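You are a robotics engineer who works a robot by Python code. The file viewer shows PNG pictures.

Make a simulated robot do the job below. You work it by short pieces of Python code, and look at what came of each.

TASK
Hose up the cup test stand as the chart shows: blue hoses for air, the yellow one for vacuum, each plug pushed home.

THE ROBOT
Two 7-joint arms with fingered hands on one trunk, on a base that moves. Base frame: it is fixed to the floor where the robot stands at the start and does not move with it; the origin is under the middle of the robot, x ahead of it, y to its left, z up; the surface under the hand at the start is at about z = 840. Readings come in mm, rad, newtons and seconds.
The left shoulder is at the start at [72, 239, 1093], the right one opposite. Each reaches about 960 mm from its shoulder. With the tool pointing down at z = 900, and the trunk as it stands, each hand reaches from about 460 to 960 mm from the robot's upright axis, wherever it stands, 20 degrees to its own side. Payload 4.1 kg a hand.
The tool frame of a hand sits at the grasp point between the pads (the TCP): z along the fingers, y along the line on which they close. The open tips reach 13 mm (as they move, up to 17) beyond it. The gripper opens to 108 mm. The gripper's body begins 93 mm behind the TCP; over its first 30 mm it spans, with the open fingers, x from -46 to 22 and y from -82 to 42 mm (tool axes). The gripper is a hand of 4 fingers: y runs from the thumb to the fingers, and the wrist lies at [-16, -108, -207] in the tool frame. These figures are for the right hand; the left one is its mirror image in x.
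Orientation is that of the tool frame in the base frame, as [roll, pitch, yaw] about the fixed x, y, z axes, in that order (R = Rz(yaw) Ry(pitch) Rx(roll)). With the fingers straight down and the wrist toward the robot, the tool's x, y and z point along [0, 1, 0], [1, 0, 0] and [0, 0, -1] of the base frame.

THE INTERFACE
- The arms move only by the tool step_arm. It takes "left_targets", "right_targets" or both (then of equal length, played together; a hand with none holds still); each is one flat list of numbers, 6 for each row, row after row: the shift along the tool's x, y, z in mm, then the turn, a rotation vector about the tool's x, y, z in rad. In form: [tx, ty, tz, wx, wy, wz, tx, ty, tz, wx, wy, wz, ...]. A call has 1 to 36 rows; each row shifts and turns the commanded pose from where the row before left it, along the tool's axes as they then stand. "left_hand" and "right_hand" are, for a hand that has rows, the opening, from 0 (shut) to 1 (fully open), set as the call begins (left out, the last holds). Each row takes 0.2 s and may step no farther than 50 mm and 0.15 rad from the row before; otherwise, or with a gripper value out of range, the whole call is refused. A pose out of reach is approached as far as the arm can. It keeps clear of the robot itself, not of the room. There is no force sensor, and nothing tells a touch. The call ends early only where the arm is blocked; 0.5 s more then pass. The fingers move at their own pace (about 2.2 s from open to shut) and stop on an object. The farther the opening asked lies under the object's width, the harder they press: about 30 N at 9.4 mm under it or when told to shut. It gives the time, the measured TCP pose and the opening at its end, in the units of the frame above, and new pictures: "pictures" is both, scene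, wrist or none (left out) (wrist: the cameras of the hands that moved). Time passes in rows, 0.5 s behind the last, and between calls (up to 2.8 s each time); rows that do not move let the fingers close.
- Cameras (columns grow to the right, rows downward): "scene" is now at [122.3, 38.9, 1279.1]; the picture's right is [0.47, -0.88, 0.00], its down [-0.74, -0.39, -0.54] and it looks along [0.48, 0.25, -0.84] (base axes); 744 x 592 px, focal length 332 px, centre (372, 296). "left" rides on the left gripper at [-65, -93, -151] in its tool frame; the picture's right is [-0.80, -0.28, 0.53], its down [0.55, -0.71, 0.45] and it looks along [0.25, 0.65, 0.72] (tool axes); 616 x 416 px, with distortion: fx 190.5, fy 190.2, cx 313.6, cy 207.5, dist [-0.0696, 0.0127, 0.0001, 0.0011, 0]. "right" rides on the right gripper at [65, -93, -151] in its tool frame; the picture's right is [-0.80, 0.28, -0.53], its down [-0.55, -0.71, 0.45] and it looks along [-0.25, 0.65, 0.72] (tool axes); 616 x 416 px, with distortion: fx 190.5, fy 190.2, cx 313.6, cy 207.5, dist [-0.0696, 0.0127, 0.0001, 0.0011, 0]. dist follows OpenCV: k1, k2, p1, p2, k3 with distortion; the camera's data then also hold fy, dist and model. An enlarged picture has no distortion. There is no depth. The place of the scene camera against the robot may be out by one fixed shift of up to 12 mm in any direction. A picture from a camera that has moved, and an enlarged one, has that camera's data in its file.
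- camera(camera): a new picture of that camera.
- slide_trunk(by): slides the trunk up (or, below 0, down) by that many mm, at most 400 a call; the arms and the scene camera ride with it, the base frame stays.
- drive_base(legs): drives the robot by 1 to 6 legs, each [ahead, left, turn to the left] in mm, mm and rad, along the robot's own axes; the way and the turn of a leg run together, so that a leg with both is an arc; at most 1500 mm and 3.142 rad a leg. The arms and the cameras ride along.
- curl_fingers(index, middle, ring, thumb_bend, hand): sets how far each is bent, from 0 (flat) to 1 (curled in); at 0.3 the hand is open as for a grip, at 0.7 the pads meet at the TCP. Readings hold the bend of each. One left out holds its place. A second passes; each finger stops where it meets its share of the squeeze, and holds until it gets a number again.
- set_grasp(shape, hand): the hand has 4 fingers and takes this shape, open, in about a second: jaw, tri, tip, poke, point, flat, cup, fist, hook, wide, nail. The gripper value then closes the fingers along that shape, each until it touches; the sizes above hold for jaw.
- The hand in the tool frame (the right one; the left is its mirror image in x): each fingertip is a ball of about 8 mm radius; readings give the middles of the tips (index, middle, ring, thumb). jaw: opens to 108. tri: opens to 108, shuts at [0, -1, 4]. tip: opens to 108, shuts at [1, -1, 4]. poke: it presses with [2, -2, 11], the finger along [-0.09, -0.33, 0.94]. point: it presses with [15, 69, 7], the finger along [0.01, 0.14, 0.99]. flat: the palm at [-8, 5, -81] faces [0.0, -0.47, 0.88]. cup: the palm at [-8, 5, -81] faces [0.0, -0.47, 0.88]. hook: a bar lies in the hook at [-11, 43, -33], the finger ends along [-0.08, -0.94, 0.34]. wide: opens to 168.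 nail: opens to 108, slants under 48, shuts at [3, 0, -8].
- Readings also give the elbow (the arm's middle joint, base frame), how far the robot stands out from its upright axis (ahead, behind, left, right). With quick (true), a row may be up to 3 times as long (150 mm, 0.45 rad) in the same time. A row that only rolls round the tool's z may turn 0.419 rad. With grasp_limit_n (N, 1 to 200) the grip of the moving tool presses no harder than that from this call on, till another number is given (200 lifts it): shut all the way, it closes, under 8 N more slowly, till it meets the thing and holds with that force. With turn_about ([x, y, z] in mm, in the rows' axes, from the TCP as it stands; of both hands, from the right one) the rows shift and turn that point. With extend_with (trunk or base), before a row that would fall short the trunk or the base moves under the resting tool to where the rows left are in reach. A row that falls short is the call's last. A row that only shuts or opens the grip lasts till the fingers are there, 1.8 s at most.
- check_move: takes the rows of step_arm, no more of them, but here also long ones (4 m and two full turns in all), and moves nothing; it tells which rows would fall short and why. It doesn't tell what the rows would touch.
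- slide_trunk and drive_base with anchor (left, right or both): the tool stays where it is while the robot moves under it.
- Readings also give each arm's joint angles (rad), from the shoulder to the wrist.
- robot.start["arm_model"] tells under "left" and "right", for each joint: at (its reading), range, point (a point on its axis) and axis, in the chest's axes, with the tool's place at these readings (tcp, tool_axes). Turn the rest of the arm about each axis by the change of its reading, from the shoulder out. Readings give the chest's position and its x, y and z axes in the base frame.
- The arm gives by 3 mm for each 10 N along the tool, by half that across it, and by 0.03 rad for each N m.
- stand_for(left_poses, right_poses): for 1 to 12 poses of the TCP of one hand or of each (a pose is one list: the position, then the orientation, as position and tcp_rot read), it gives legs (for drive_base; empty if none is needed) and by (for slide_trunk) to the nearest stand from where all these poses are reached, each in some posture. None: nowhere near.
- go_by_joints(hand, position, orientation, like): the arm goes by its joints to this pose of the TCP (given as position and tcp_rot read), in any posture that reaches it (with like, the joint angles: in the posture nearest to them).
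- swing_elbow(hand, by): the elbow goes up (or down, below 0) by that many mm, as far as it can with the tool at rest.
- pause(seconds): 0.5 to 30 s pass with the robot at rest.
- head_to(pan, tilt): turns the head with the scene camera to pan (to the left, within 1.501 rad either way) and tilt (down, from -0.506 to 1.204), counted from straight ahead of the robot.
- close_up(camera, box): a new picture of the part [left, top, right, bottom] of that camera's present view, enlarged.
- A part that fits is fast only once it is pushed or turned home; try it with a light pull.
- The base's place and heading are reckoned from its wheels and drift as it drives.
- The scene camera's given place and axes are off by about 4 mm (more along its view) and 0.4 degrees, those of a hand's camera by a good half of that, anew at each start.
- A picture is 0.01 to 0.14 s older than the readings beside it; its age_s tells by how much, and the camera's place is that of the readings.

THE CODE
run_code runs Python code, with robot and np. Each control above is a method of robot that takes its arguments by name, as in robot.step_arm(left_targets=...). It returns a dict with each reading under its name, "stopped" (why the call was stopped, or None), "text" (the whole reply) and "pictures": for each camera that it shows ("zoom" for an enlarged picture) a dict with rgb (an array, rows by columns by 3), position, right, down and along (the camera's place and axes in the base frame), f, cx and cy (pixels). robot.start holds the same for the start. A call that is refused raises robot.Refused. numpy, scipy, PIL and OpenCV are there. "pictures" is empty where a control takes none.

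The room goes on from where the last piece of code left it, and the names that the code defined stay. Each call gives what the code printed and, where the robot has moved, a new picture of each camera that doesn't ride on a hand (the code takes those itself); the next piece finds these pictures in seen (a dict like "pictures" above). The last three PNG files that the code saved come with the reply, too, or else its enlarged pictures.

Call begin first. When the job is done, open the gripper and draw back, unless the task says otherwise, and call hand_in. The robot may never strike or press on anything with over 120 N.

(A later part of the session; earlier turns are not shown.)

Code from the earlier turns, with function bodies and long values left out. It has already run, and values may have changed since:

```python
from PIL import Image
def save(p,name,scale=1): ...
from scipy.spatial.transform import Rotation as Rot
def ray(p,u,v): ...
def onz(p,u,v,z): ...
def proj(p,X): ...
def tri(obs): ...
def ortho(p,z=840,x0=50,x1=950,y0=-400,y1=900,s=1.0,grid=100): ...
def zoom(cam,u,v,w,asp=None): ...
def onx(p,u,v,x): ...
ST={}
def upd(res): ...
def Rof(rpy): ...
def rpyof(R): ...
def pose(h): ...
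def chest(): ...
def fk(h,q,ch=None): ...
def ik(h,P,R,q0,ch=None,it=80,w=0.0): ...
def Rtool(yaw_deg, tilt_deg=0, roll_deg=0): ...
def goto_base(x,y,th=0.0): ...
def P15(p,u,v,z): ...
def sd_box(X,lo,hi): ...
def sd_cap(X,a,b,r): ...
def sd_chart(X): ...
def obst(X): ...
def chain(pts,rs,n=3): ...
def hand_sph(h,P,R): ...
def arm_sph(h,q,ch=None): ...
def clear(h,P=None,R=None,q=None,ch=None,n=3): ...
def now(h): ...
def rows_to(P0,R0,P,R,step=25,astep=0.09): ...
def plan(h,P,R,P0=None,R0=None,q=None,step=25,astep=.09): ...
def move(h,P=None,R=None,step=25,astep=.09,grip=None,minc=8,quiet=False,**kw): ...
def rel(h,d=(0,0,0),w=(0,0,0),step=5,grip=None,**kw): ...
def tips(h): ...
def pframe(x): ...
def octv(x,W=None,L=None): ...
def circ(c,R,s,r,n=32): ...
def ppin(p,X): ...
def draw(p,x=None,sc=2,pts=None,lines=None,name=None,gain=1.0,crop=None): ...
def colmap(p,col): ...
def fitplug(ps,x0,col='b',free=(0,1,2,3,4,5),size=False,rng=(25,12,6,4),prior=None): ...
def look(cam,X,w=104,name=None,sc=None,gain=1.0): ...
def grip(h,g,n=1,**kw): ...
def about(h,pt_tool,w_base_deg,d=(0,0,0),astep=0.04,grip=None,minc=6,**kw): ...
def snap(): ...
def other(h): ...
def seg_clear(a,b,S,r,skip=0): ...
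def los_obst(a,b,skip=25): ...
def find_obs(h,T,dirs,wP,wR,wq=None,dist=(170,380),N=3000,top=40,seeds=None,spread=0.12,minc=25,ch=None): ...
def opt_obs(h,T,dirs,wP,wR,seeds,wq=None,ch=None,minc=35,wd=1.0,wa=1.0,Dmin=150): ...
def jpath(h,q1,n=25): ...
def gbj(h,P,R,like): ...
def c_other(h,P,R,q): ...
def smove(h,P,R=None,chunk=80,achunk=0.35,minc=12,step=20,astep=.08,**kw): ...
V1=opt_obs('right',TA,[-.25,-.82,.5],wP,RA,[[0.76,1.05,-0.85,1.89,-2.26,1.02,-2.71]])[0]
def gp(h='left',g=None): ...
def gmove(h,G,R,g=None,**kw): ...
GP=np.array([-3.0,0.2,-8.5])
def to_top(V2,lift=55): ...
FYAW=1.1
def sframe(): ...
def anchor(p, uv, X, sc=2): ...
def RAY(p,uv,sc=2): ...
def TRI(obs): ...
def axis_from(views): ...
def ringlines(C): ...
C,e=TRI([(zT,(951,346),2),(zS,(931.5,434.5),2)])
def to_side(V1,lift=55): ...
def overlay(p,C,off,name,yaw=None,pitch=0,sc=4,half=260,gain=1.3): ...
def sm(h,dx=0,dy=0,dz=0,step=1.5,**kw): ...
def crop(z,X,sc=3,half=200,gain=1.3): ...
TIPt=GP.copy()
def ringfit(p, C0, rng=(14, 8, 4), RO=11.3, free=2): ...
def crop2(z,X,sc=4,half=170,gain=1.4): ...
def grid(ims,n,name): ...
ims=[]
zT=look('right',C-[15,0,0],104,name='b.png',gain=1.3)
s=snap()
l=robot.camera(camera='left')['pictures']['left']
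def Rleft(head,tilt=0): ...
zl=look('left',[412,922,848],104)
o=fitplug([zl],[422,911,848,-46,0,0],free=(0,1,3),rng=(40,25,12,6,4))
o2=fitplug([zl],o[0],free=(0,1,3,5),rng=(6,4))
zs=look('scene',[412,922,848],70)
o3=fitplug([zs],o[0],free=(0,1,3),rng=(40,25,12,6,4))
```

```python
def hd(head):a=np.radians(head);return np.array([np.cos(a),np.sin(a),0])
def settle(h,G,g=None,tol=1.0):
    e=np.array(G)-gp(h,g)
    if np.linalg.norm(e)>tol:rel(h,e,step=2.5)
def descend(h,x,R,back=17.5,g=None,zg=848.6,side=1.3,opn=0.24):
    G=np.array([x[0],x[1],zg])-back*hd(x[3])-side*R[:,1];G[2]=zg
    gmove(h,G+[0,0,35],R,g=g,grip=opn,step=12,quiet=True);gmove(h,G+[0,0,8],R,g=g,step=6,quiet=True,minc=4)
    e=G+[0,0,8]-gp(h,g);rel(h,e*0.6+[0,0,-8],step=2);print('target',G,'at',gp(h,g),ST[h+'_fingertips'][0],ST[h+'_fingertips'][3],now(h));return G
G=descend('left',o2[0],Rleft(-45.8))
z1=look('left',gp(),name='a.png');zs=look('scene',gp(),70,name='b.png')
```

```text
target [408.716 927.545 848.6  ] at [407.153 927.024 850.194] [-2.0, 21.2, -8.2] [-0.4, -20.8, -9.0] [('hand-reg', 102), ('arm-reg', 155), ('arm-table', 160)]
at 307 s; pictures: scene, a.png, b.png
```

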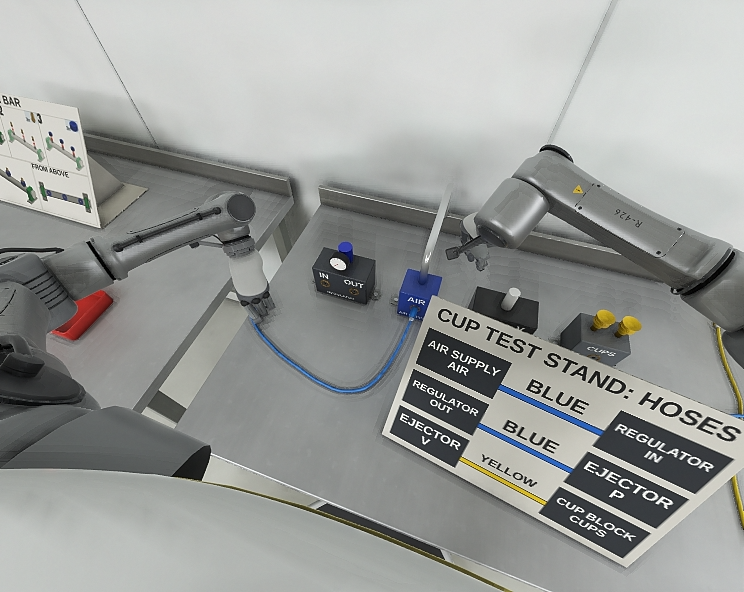

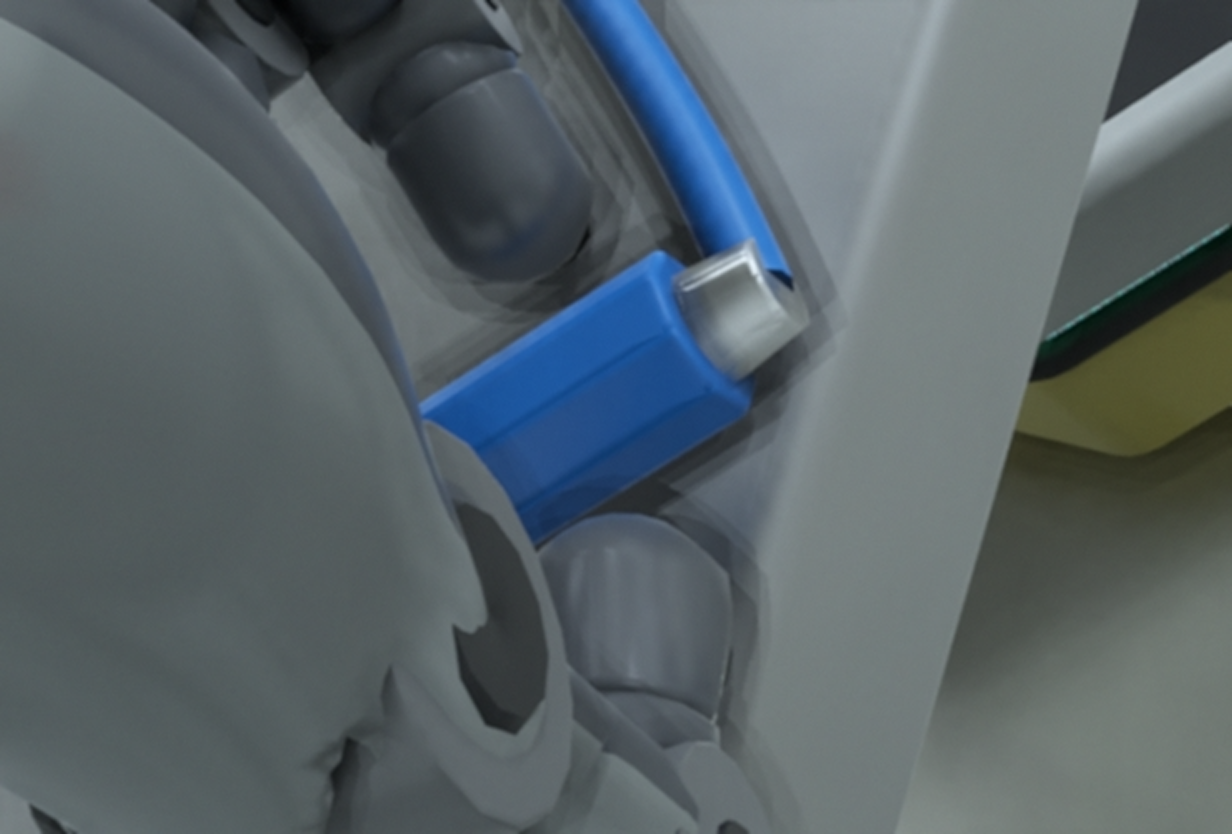

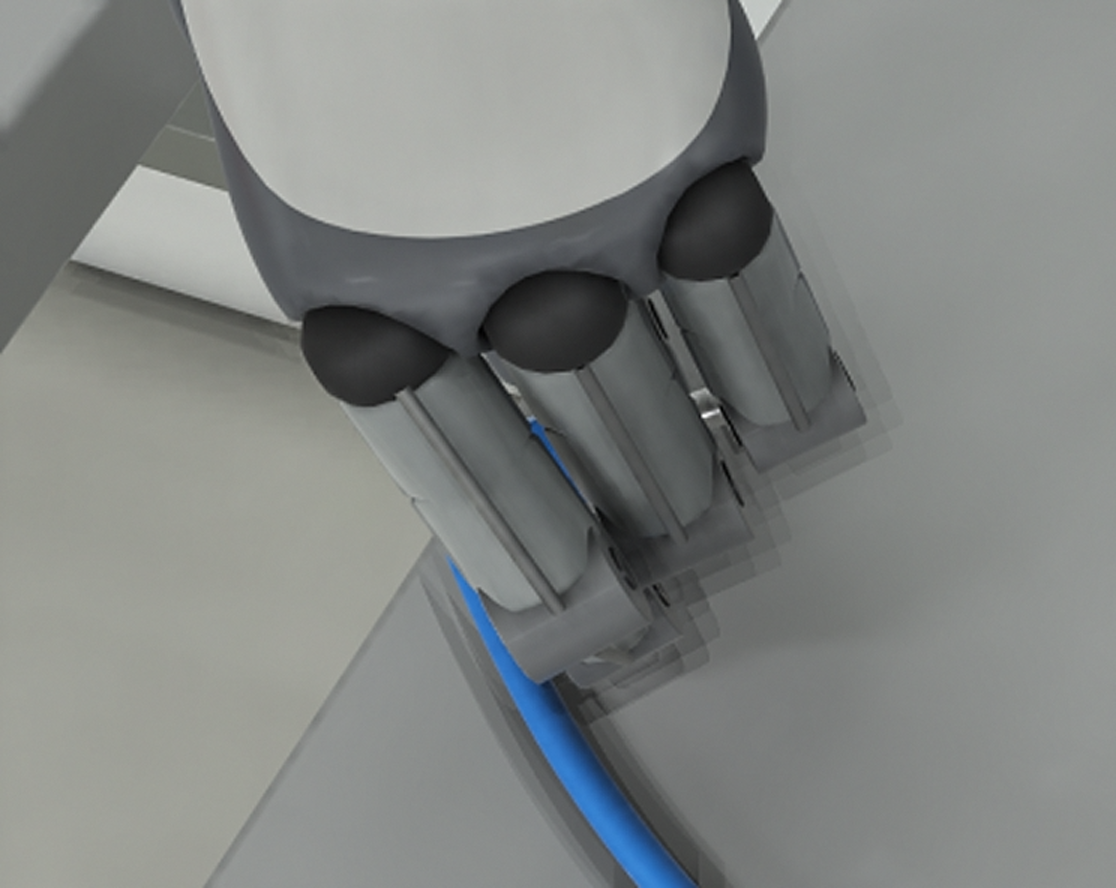

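```python
rel('left',[0,0,-1.3]);print(gp())
grip('left',0.0,5,grasp_limit_n=5);grip('left',0.0,2)
rel('left',[0,0,12],step=4);grip('left',0.0,1,grasp_limit_n=12)
z1=look('left',gp(),name='a.png')
```

```text
[407.466 927.937 849.294]
left gap 11.9 [-2.4, 13.8, -8.3] [-2.2, -12.2, -9.3] [411.7 925.6 839.6]
left gap 11.6 [-2.4, 13.8, -8.3] [-2.2, -12.2, -9.3] [411.7 925.6 839.6]
left gap 9.0 [-2.8, 12.7, -7.8] [-2.4, -11.0, -9.2] [409.3 926.6 851.5]
at 312 s; pictures: scene, a.png
```

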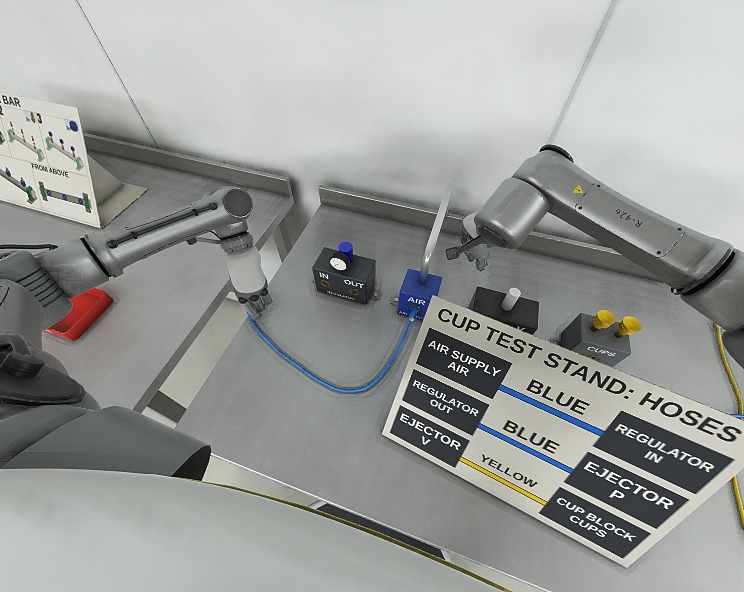

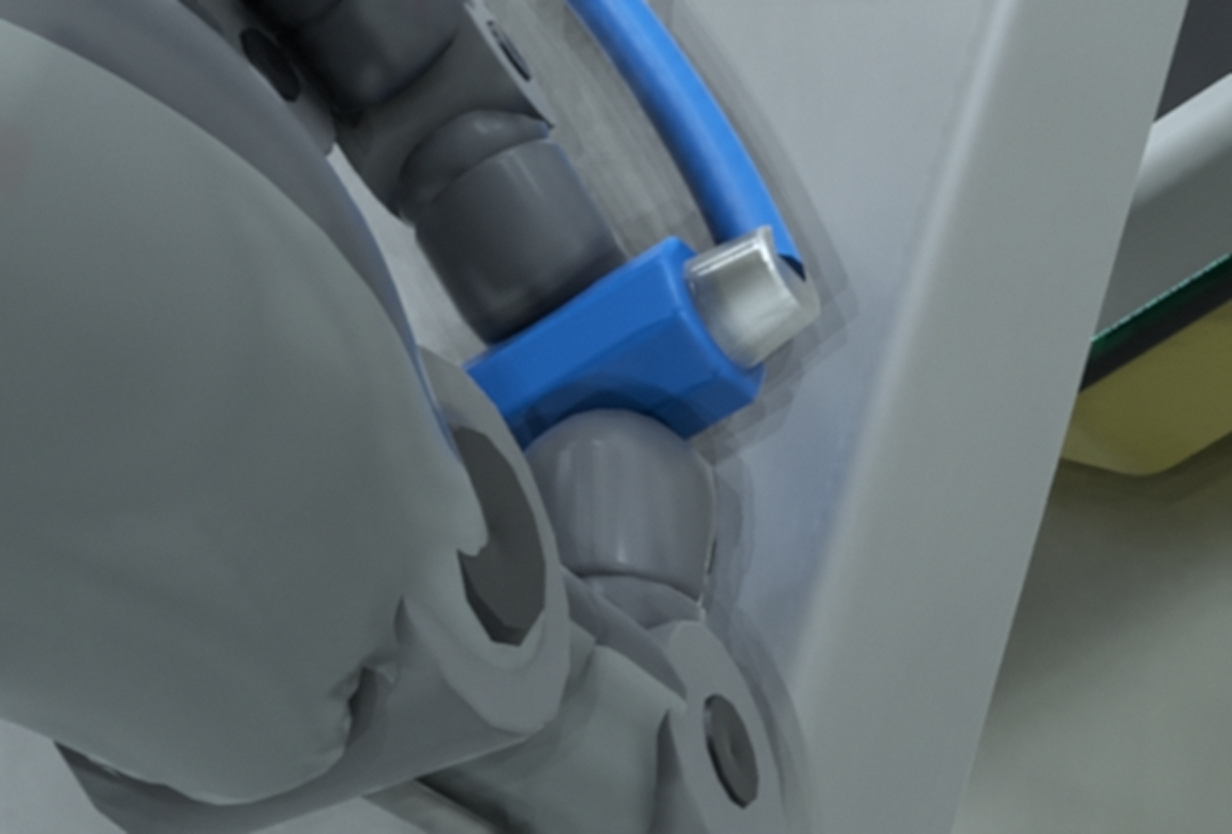

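```python
def lean(h,ang,F=25,zg=848.0):
    grip(h,0.0,1,grasp_limit_n=7)
    rel(h,[0,0,zg-gp(h)[2]],step=2.5);print('down',gp(h))
    about(h,GP if h=='left' else GP*[-1,1,1],[0,-ang,0],d=[0,0,0.3]);print('leaned',gp(h),now(h))
    grip(h,0.0,2,grasp_limit_n=F)
gmove('left',[452,792,868],Rleft(1),step=10,astep=.05)
gmove('left',[452,792,858],Rleft(1),step=10,quiet=True)
lean('left',50)
rel('left',[0,0,34],step=6);print(gp())
z1=look('left',gp(),name='c.png')
RA=Rleft(1,42);TA=np.array([511,792,884.]);wP=TA-[36,0,0]-RA@GP
qn=ST['right_joint angles']
W1=opt_obs('right',TA,[-.25,-.8,.55],wP,RA,[qn,V1['q'],[1.4,.4,-1.2,1.3,-2.3,1.0,-2.6]])[0]
W2=opt_obs('right',TA,[-.1,-.15,.98],wP,RA,[qn,[1.4,.3,-1.2,1.0,-2.3,1.0,-2.6]])[0]
```

```text
left at [457.2 792.1 859. ] err [ 2.204 -0.152 -0.5  ] [-0.1  0.5  0. ] q [ 0.28  0.96 -0.49  1.94  1.5  -1.24 -0.97] [('hand-reg', 13), ('arm-reg', 105), ('hand-air', 131)]
left gap 9.7 [-3.2, 12.8, -7.5] [-2.1, -12.1, -9.7] [454.5 793.  847.5]
down [452.179 792.221 849.29 ]
leaned [451.061 791.947 850.264] [('hand-reg', 46), ('arm-table', 96), ('hand-air', 147)]
left gap 9.2 [-3.2, 13.3, -7.4] [-3.1, -11.3, -8.9] [459.4 792.4 846.9]
[451.261 791.347 882.264]
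1.34 [ 569.  450. 1054.] z [ 0.34  0.1  -0.93] y [0.71 0.63 0.33] q [ 0.87  0.83 -0.81  2.03 -2.48  1.02 -2.61] d [-0.21 -0.78  0.58] 467 {'cl': 34, 'c2': 310, 'own': 37, 'lw': 21, 'lo': 12, 'px': array([-47., -26.])}
1.42 [574. 492. 992.] z [ 0.07 -0.12 -0.99] y [ 0.84  0.54 -0.  ] q [ 1.06  0.61 -1.    1.75 -2.41  1.29 -2.5 ] d [-0.16 -0.74  0.66] 378 {'cl': 34, 'c2': 258, 'own': 37, 'lw': 23, 'lo': 9, 'px': array([-47., -38.])}
2.54 [ 550.  660. 1006.] z [ 0.18  0.16 -0.97] y [0.46 0.86 0.22] q [ 1.24  0.45 -1.23  1.56 -2.21  0.73 -2.76] d [-0.26 -0.62  0.74] 330 {'cl': 34, 'c2': 113, 'own': 37, 'lw': 18, 'lo': 15, 'px': array([-25.,  -2.])}
0.03 [594. 655. 963.] z [-0.05 -0.57 -0.82] y [ 0.91  0.3  -0.27] q [ 1.39 -0.11 -1.14  0.81 -2.54  1.58 -2.57] d [-0.1  -0.15  0.98] 200 {'cl': 34, 'c2': 77, 'own': 37, 'lw': 26, 'lo': 12, 'px': array([-49., -24.])}
0.32 [ 579.  760. 1028.] z [ 0.18  0.59 -0.79] y [ 0.95 -0.3  -0.01] q [ 1.52  0.16 -1.45  1.4  -2.52  1.13 -0.78] d [-0.11 -0.15  0.98] 308 {'cl': 34, 'c2': 101, 'own': 21, 'lw': 26, 'lo': 12, 'px': array([-5., 37.])}
at 326 s; pictures: scene, c.png
```

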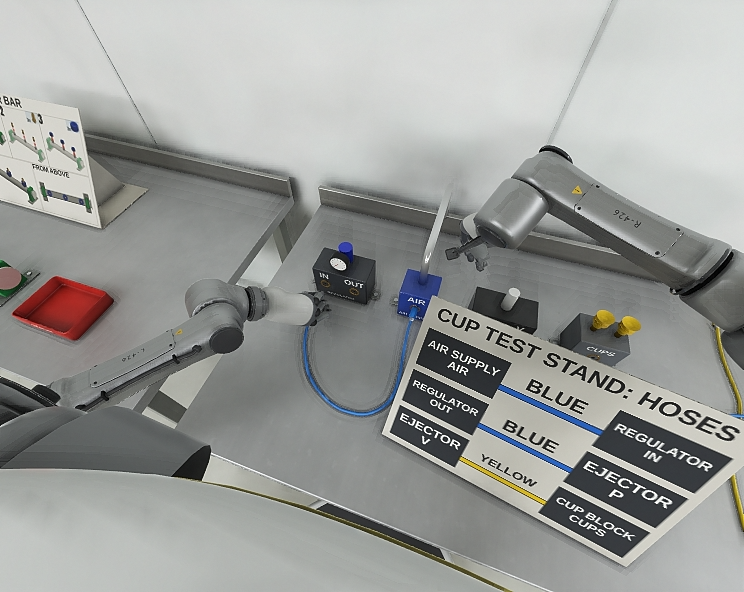

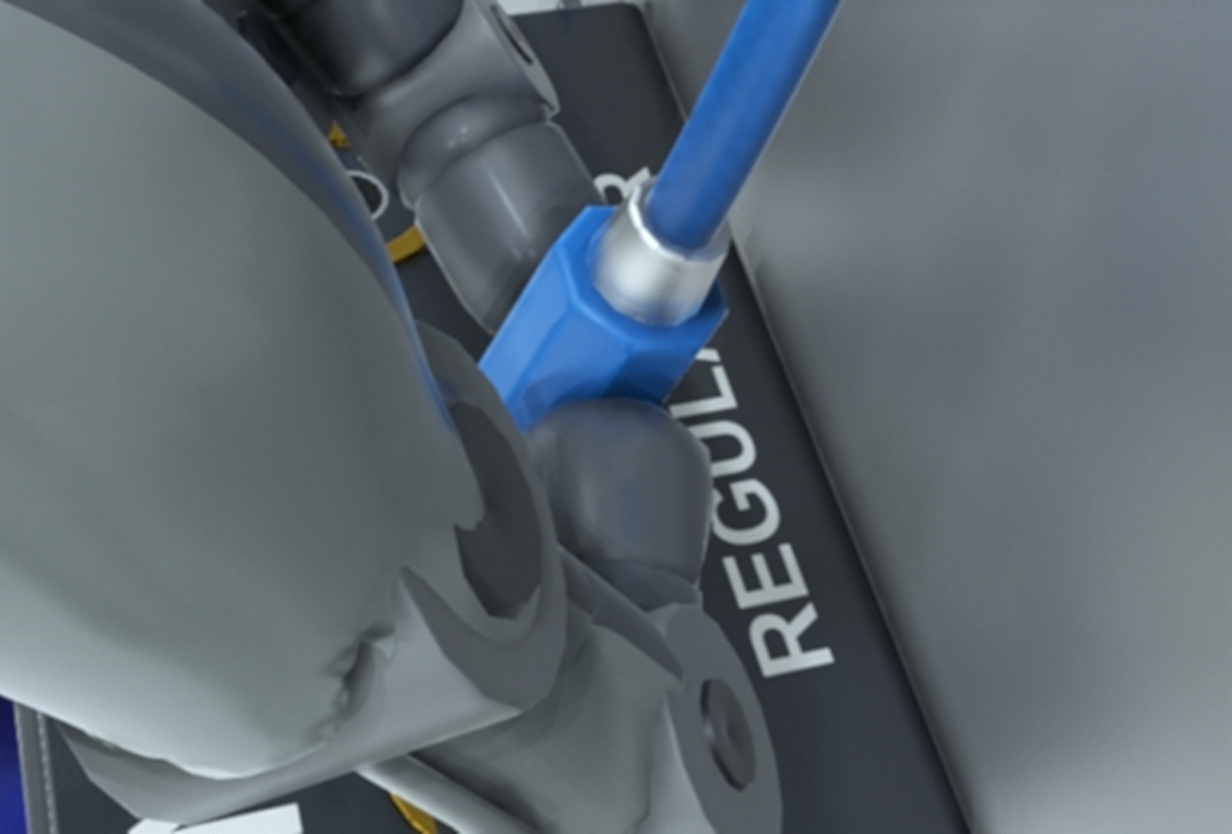

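```python
rel('left',[14,0,0],step=5)
W1=opt_obs('right',TA,[-.25,-.8,.55],wP,RA,[qn,V1['q']],minc=45,Dmin=300)[0]
W2=opt_obs('right',TA,[-.1,-.15,.98],wP,RA,[qn,[1.4,.3,-1.2,1.0,-2.3,1.0,-2.6]],minc=50,Dmin=270)[0]
P,R=pose('right');print(plan('right',W1['P'],W1['R'],P+[0,0,70],R)[1:],plan('right',W2['P']+[0,0,40],W2['R'],W1['P']+[0,0,40],W1['R'],W1['q'])[1:])
smove('right',P+[0,0,70],R);smove('right',W1['P'],W1['R'],minc=20)
zS=look('right',TA-[12,0,0],104,name='a.png',gain=1.3)
zH=look('scene',TA-[12,0,0],70,name='b.png')
```

```text
1.02 [ 576.  484. 1002.] z [ 0.06 -0.13 -0.99] y [ 0.84  0.54 -0.02] q [ 1.08  0.64 -1.    1.75 -2.37  1.29 -2.51] d [-0.15 -0.73  0.67] 391 {'cl': 44, 'c2': 268, 'own': 37, 'lw': 24, 'lo': 8, 'px': array([-47., -37.])}
2.17 [ 439.  314. 1042.] z [-0.6   0.41 -0.69] y [ 0.78  0.49 -0.38] q [ 0.52  0.97 -0.46  1.76 -1.48  1.38 -2.75] d [-0.1  -0.84  0.53] 637 {'cl': 44, 'c2': 337, 'own': 37, 'lw': 23, 'lo': 6, 'px': array([-25., -24.])}
0.0 [ 588.  660. 1021.] z [-0.02 -0.37 -0.93] y [ 0.96  0.24 -0.12] q [ 1.37  0.02 -1.03  1.12 -2.57  1.66 -2.33] d [-0.1  -0.15  0.98] 269 {'cl': 58, 'c2': 134, 'own': 37, 'lw': 26, 'lo': 12, 'px': array([-49.,  -4.])}
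0.12 [ 485.  903. 1153.] z [0.18 0.97 0.14] y [ 0.4   0.06 -0.92] q [ 1.48  0.06 -1.29  1.42 -2.5   0.65  0.46] d [-0.09 -0.15  0.98] 364 {'cl': 91, 'c2': 64, 'own': 21, 'lw': 27, 'lo': 11, 'px': array([ 35., -34.])}
(array([ 1.061,  0.628, -0.975,  1.752, -2.377,  1.308, -2.531]), np.float64(6.121268424116337e-05), [('arm-chart', 36), ('hand-chart', 44), ('hand-pipe', 46)]) (array([ 1.454,  0.053, -1.051,  1.135, -2.474,  1.687, -2.319]), np.float64(6.202820222729324e-05), [('hand-pipe', 23), ('arm-chart', 73), ('hand-chart', 75)])
right at [ 619.7  480.4 1041.8] err [-1.3  1.4  0.5] [0. 0. 0.] q [ 1.2   0.58 -1.    1.64 -2.39  1.44 -2.57] [('hand-pipe', 64), ('arm-chart', 83), ('hand-chart', 90)]
right at [ 577.8  485.3 1003.2] err [1.984 1.588 1.111] [-0.2 -0.1  0.2] q [ 1.06  0.63 -0.97  1.76 -2.38  1.31 -2.53] [('arm-chart', 37), ('hand-pipe', 45), ('hand-chart', 46)]
at 330 s; pictures: scene, a.png, b.png
```

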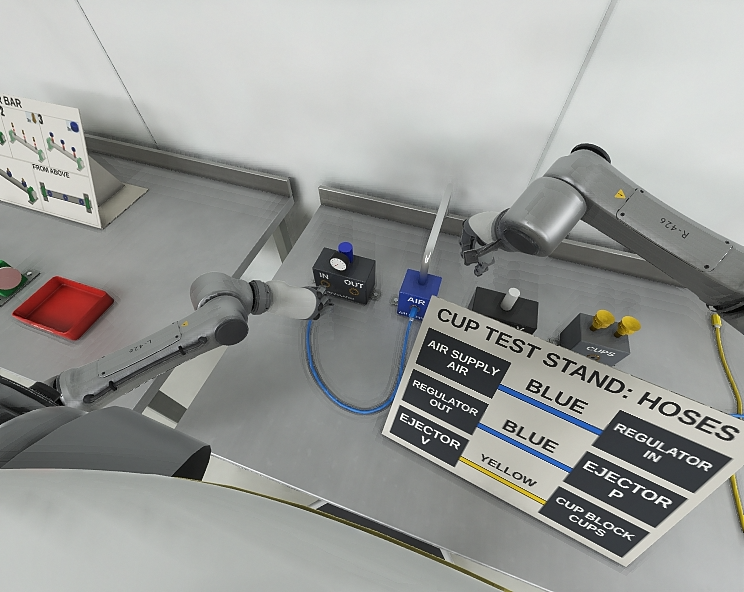

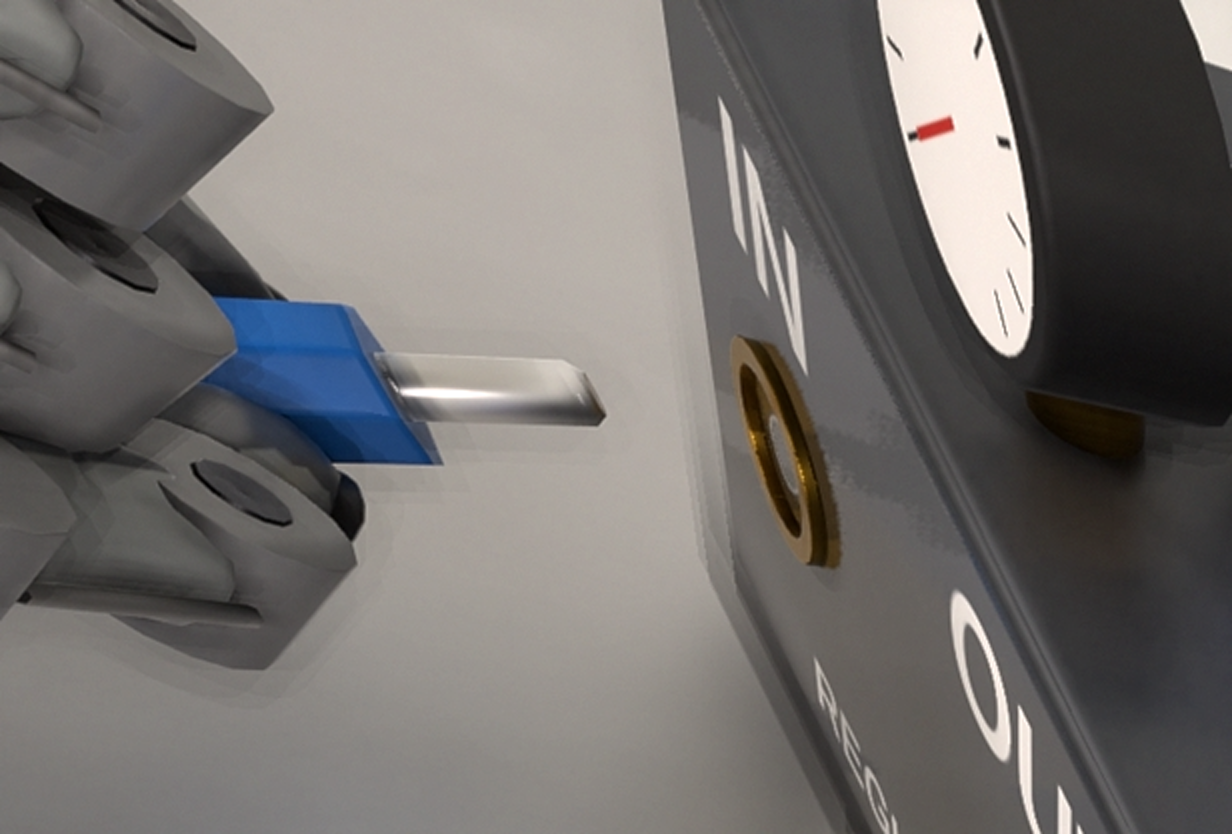

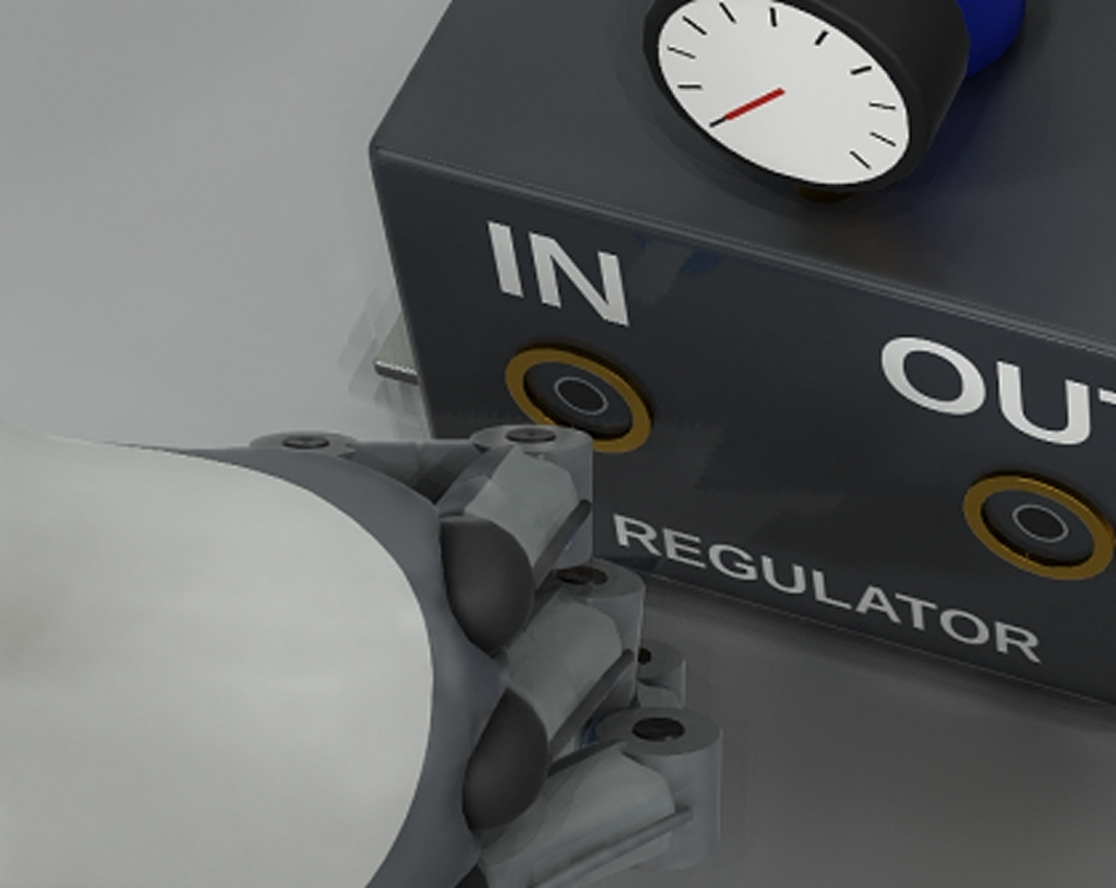

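```python
def hop(h,V,up=60,**kw):
    P,R=pose(h);z=max(P[2],V['P'][2])+up
    smove(h,[P[0],P[1],z],R,minc=15);smove(h,[V['P'][0],V['P'][1],z],V['R'],minc=15);smove(h,V['P'],V['R'],minc=15)
hop('right',W2,up=50)
zT=look('right',TA-[12,0,0],104,name='a.png',gain=1.3)
```

```text
right at [ 577.2  483.1 1069.7] err [-0.6   -2.2   -0.968] [ 0.  -0.  -0.1] q [ 1.15  0.66 -0.91  1.79 -2.27  1.4  -2.54] [('arm-chart', 75), ('hand-pipe', 82), ('hand-chart', 99)]
right at [ 589.9  661.5 1067.9] err [ 1.761  1.718 -2.768] [-0.2  0.2 -0.2] q [ 1.53  0.08 -1.14  1.13 -2.35  1.65 -2.26] [('hand-pipe', 86), ('hand-reg', 111), ('arm-chart', 135)]
right at [ 587.9  660.  1023.5] err [-0.239  0.218  2.832] [ 0.1 -0.1 -0.1] q [ 1.48  0.07 -1.2   1.13 -2.38  1.59 -2.23] [('hand-pipe', 66), ('hand-reg', 81), ('hand-air', 103)]
at 337 s; pictures: scene, a.png
```

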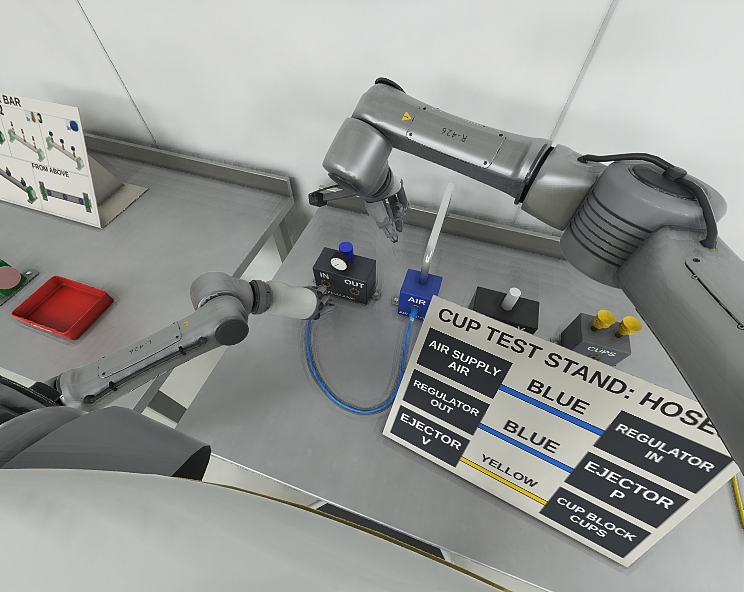

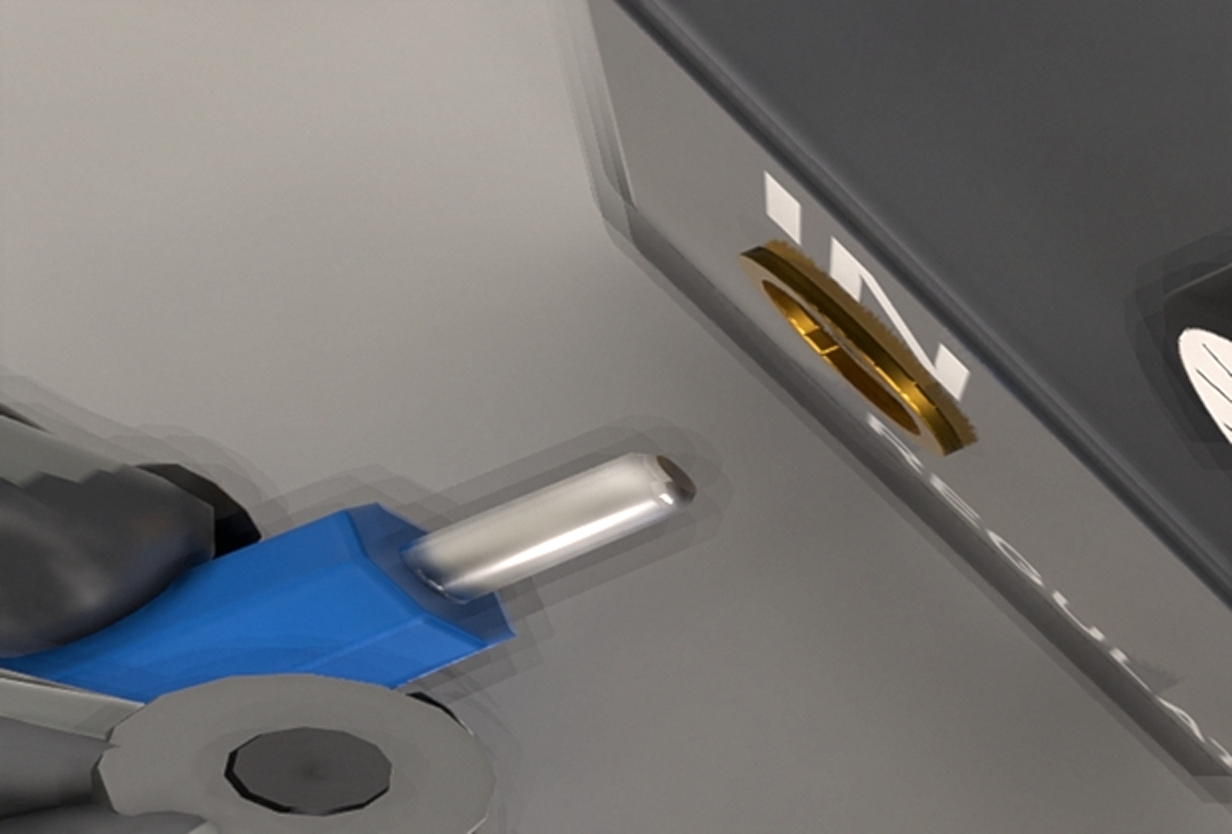

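```python
def measure(zT,cT,tT,eT,zS,cS,tS,eS,col='b',scT=2,scS=2,names=('a.png','b.png'),roll=0):
    C,e=TRI([(zT,cT,scT),(zS,cS,scS)]);pT=anchor(zT,cT,C,scT);pS=anchor(zS,cS,C,scS)
    tip,e2=TRI([(pT,tT,scT),(pS,tS,scS)]);d,yw,pt=axis_from([(pT,scT,eT),(pS,scS,eS)])
    off=sframe().T@(tip-C);print('ring',C,e,'tip off',off,e2,'yaw',round(yw,1),'pitch',round(pt,1))
    x=np.r_[tip-d*16.3,yw,pt,roll]
    if names:
        draw(pT,x,lines=ringlines(C),name=names[0],gain=1.3,sc=scT);draw(pS,x,lines=ringlines(C),name=names[1],gain=1.3,sc=scS)
    return C,tip,off,yw,pt,x,pT,pS
C,tip,off,yw,pt,x,pT,pS=measure(zT,(842,356.5),(677,476),[((415,543),(635,453)),((470,598),(680,510))],zS,(773,450.3),(594,394),[((385,352),(560,358)),((412,421),(597,426))])
print(fitplug([pT,pS],x,rng=(10,6,4)),x,gp())
```

```text
ring [513.104 789.814 884.492] [0.4, 0.4] tip off [-15.169  -4.671   7.393] [0.0, 0.0] yaw -2.9 pitch 18.7
(array([482.565, 787.135, 885.639,   9.882,   3.978,   0.051]), np.float64(0.8750372686359691), 107) [482.606 785.632 886.665  -2.892  18.677   0.   ] [465.061 791.647 883.164]
at 337 s; pictures: a.png, b.png
```

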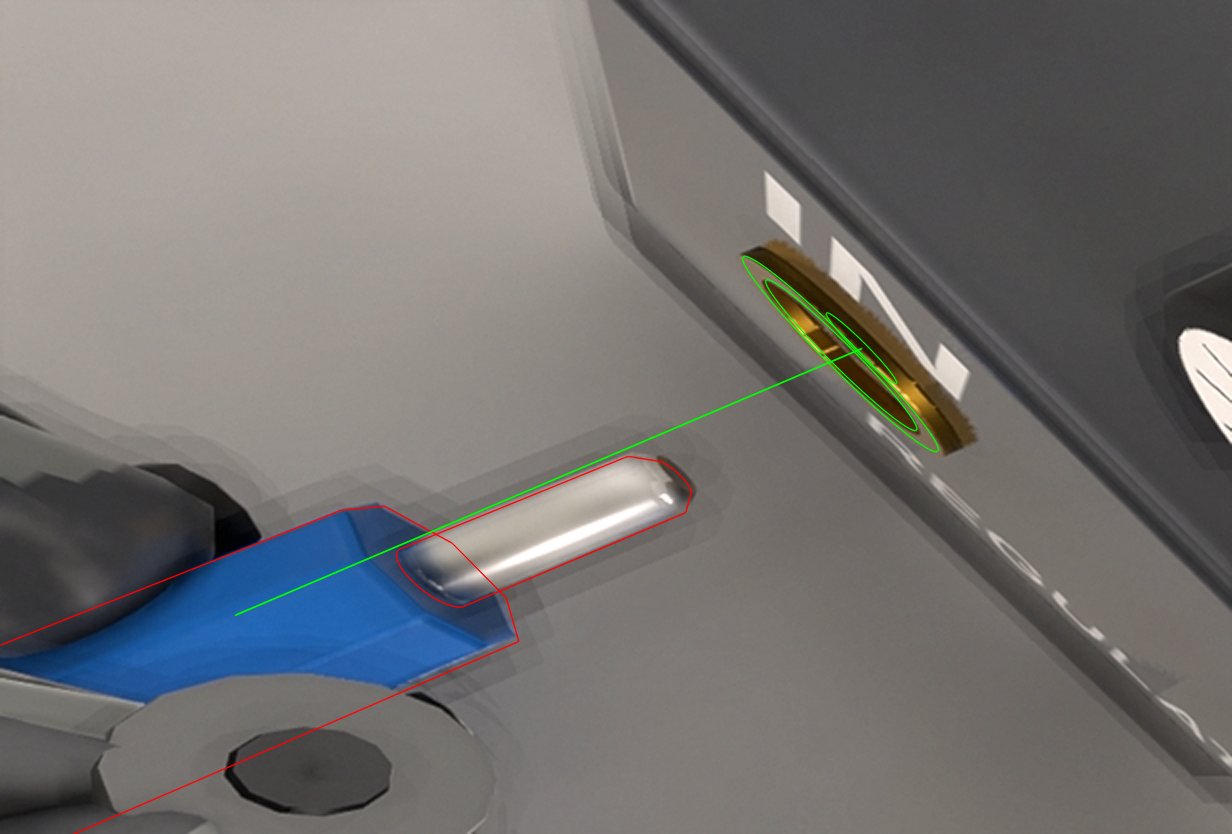

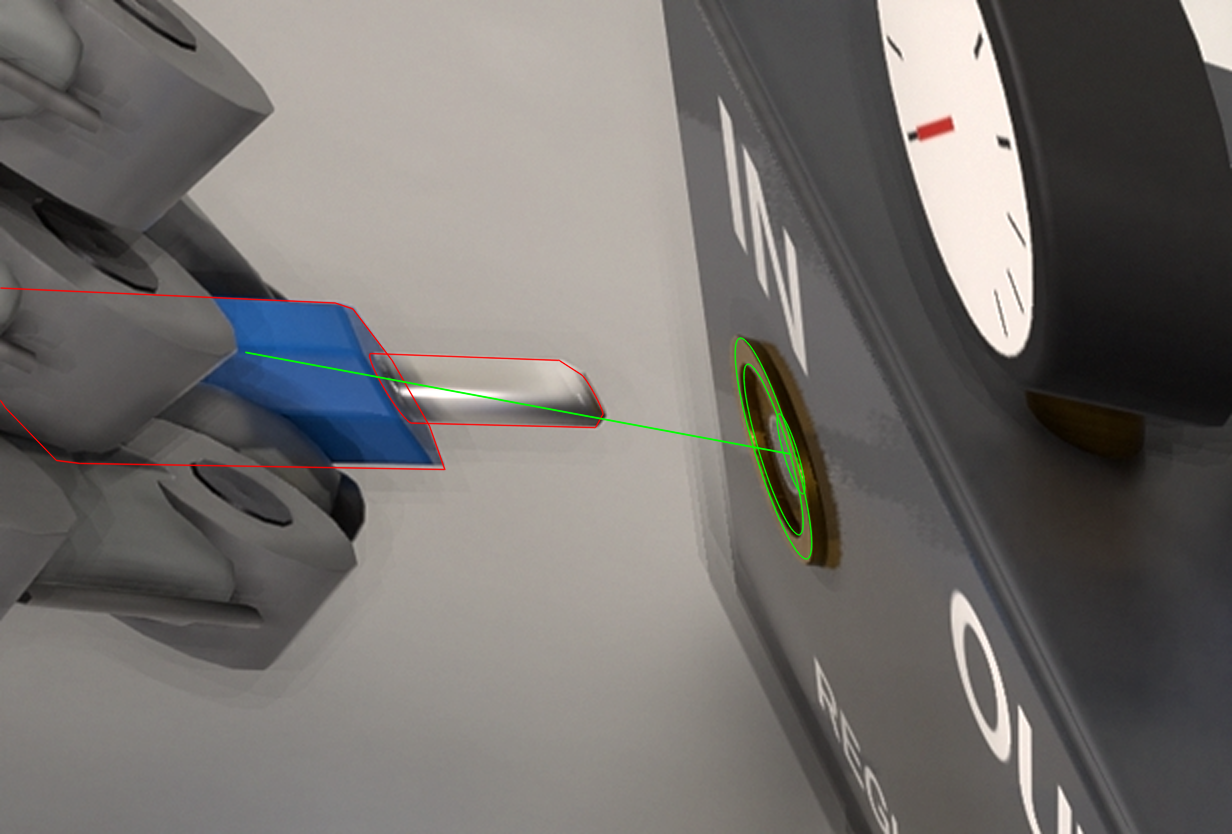

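```python
def align(h,tip,off,yw,pt,gap=4.5,minc=0):
    global TIPt
    P,R=pose(h);TIPt=R.T@(tip-P)
    d0=Rot.from_euler('ZY',[yw,-pt],degrees=True);d1=Rot.from_euler('Z',FYAW,degrees=True)
    w=np.degrees((d1*d0.inv()).as_rotvec())
    about(h,TIPt,w,d=sframe()@(np.array([-gap,0,0])-off),minc=minc);print('tip',gp(h,TIPt),now(h))
align('left',tip,off+[0,0.2,0.2],yw,pt-0.5)
zT=look('right',C-[8,0,0],104,name='a.png',gain=1.3)
hop('right',W1,up=50)
zS=look('right',C-[8,0,0],104,name='b.png',gain=1.3)
```

```text
tip [508.742 789.33  884.665] [('hand-reg', 22), ('hand-air', 131), ('arm-reg', 149)]
right at [ 587.3  657.9 1073.4] err [-0.5 -2.1 -0.2] [0. 0. 0.] q [ 1.53  0.1  -1.14  1.16 -2.34  1.66 -2.26] [('hand-pipe', 86), ('hand-reg', 117), ('arm-chart', 137)]
right at [ 579.   482.8 1076.5] err [ 3.184 -0.912  2.9  ] [ 0.1 -0.  -0.3] q [ 1.27  0.72 -1.05  1.78 -2.19  1.32 -2.45] [('hand-pipe', 87), ('hand-chart', 106), ('arm-chart', 114)]
right at [575.4 485.  999.3] err [-0.416  1.288 -2.789] [-0.1  0.2  0. ] q [ 1.16  0.67 -1.11  1.76 -2.32  1.23 -2.44] [('hand-chart', 42), ('hand-pipe', 43), ('arm-chart', 59)]
at 345 s; pictures: scene, a.png, b.png
```

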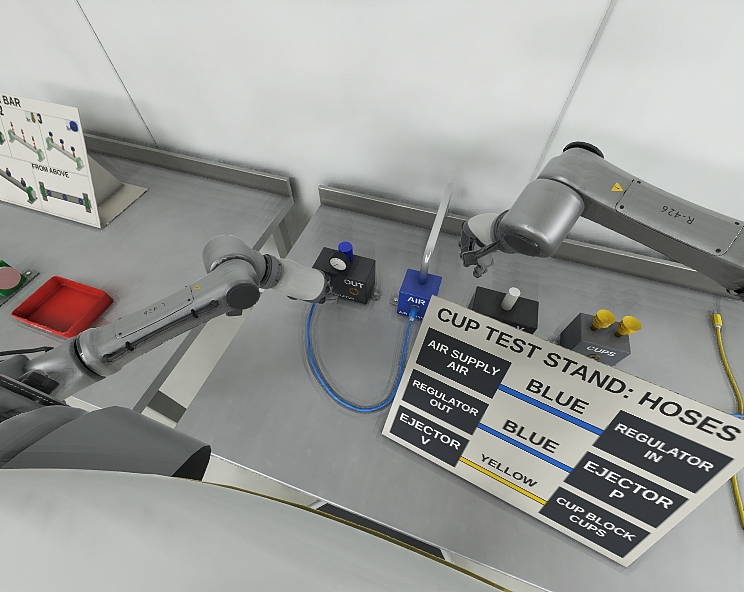

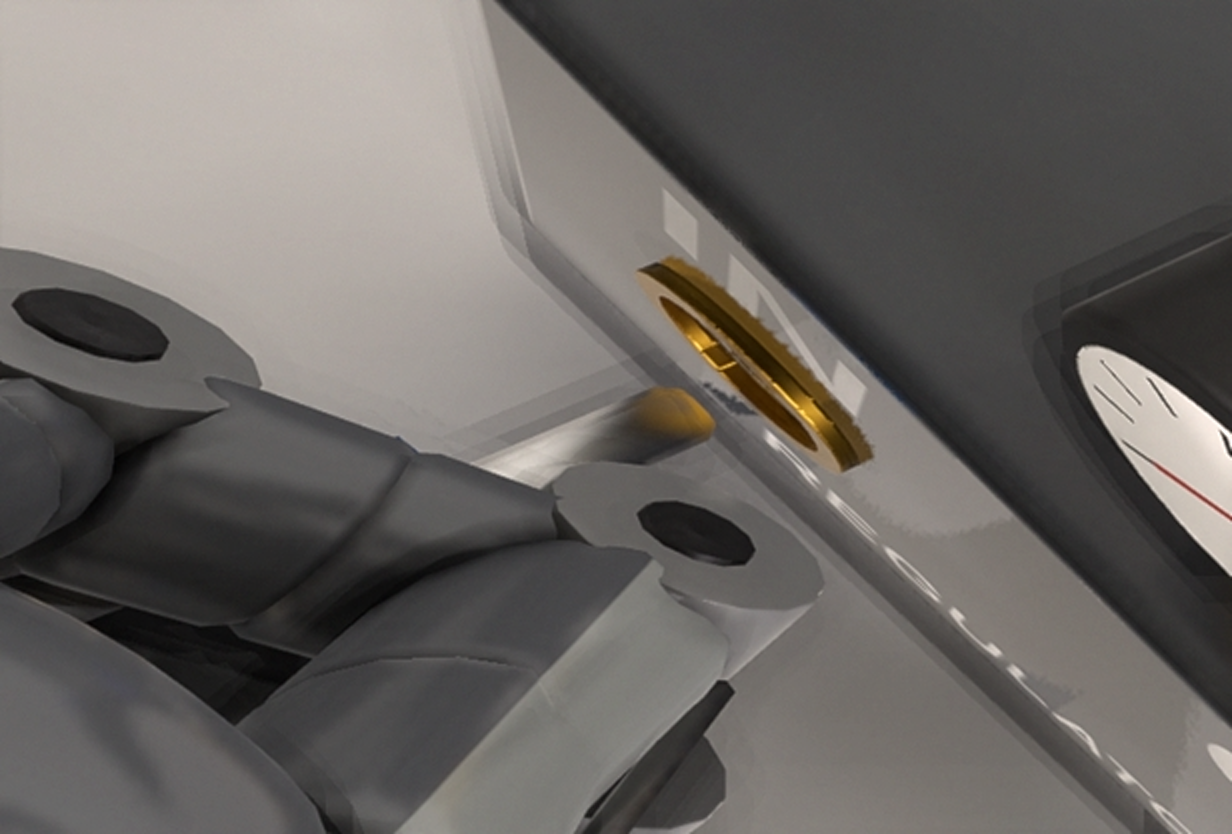

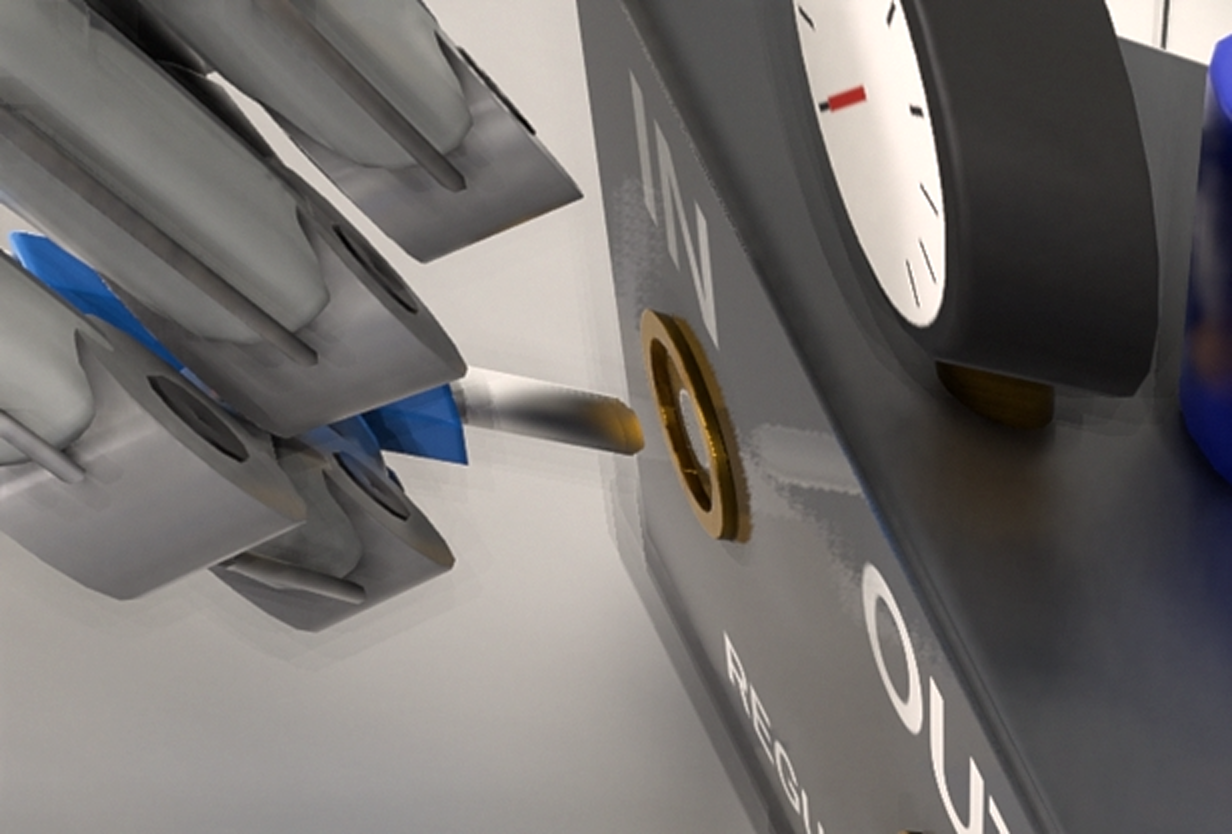

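```python
C,tip,off,yw,pt,x,pT,pS=measure(zT,(739.5,373),(697,410),[((480,464),(652,388)),((650,462),(705,440))],zS,(683,425),(634,426),[((470,369),(612,396)),((470,425),(632,454))],names=None)
draw(pT,x,lines=ringlines(C),name='b.png',gain=1.3,crop=[400,220,900,520]);draw(pS,x,lines=ringlines(C),name='c.png',gain=1.3,crop=[350,270,850,570])
ims=[]
sm('left',0,-off[1],-off[2]);ims.append(crop(look('right',C-[10,0,0]),C))
for d in (4,3,3):
    sm('left',d);ims.append(crop(look('right',C-[10,0,0]),C))
grid(ims,2,'a.png')
```

```text
ring [512.572 789.893 884.401] [1.0, 1.0] tip off [-4.466 -1.454 -0.108] [0.2, 0.2] yaw 0.4 pitch 0.5
tip [508.4 790.2 883.4] gap 8.6 [-4.1, 13.4, -8.2] [-3.1, -11.3, -8.9]
tip [511.5 790.  884.4] gap 8.6 [-4.1, 13.4, -8.2] [-3.1, -11.3, -8.9]
tip [516.1 789.6 883.7] gap 8.7 [-4.1, 12.1, -8.6] [-3.1, -11.3, -8.9]
tip [515.9 790.  885.6] gap 8.9 [-4.1, 12.1, -8.6] [-3.1, -11.3, -8.9]
at 349 s; pictures: scene, b.png, c.png, a.png
```

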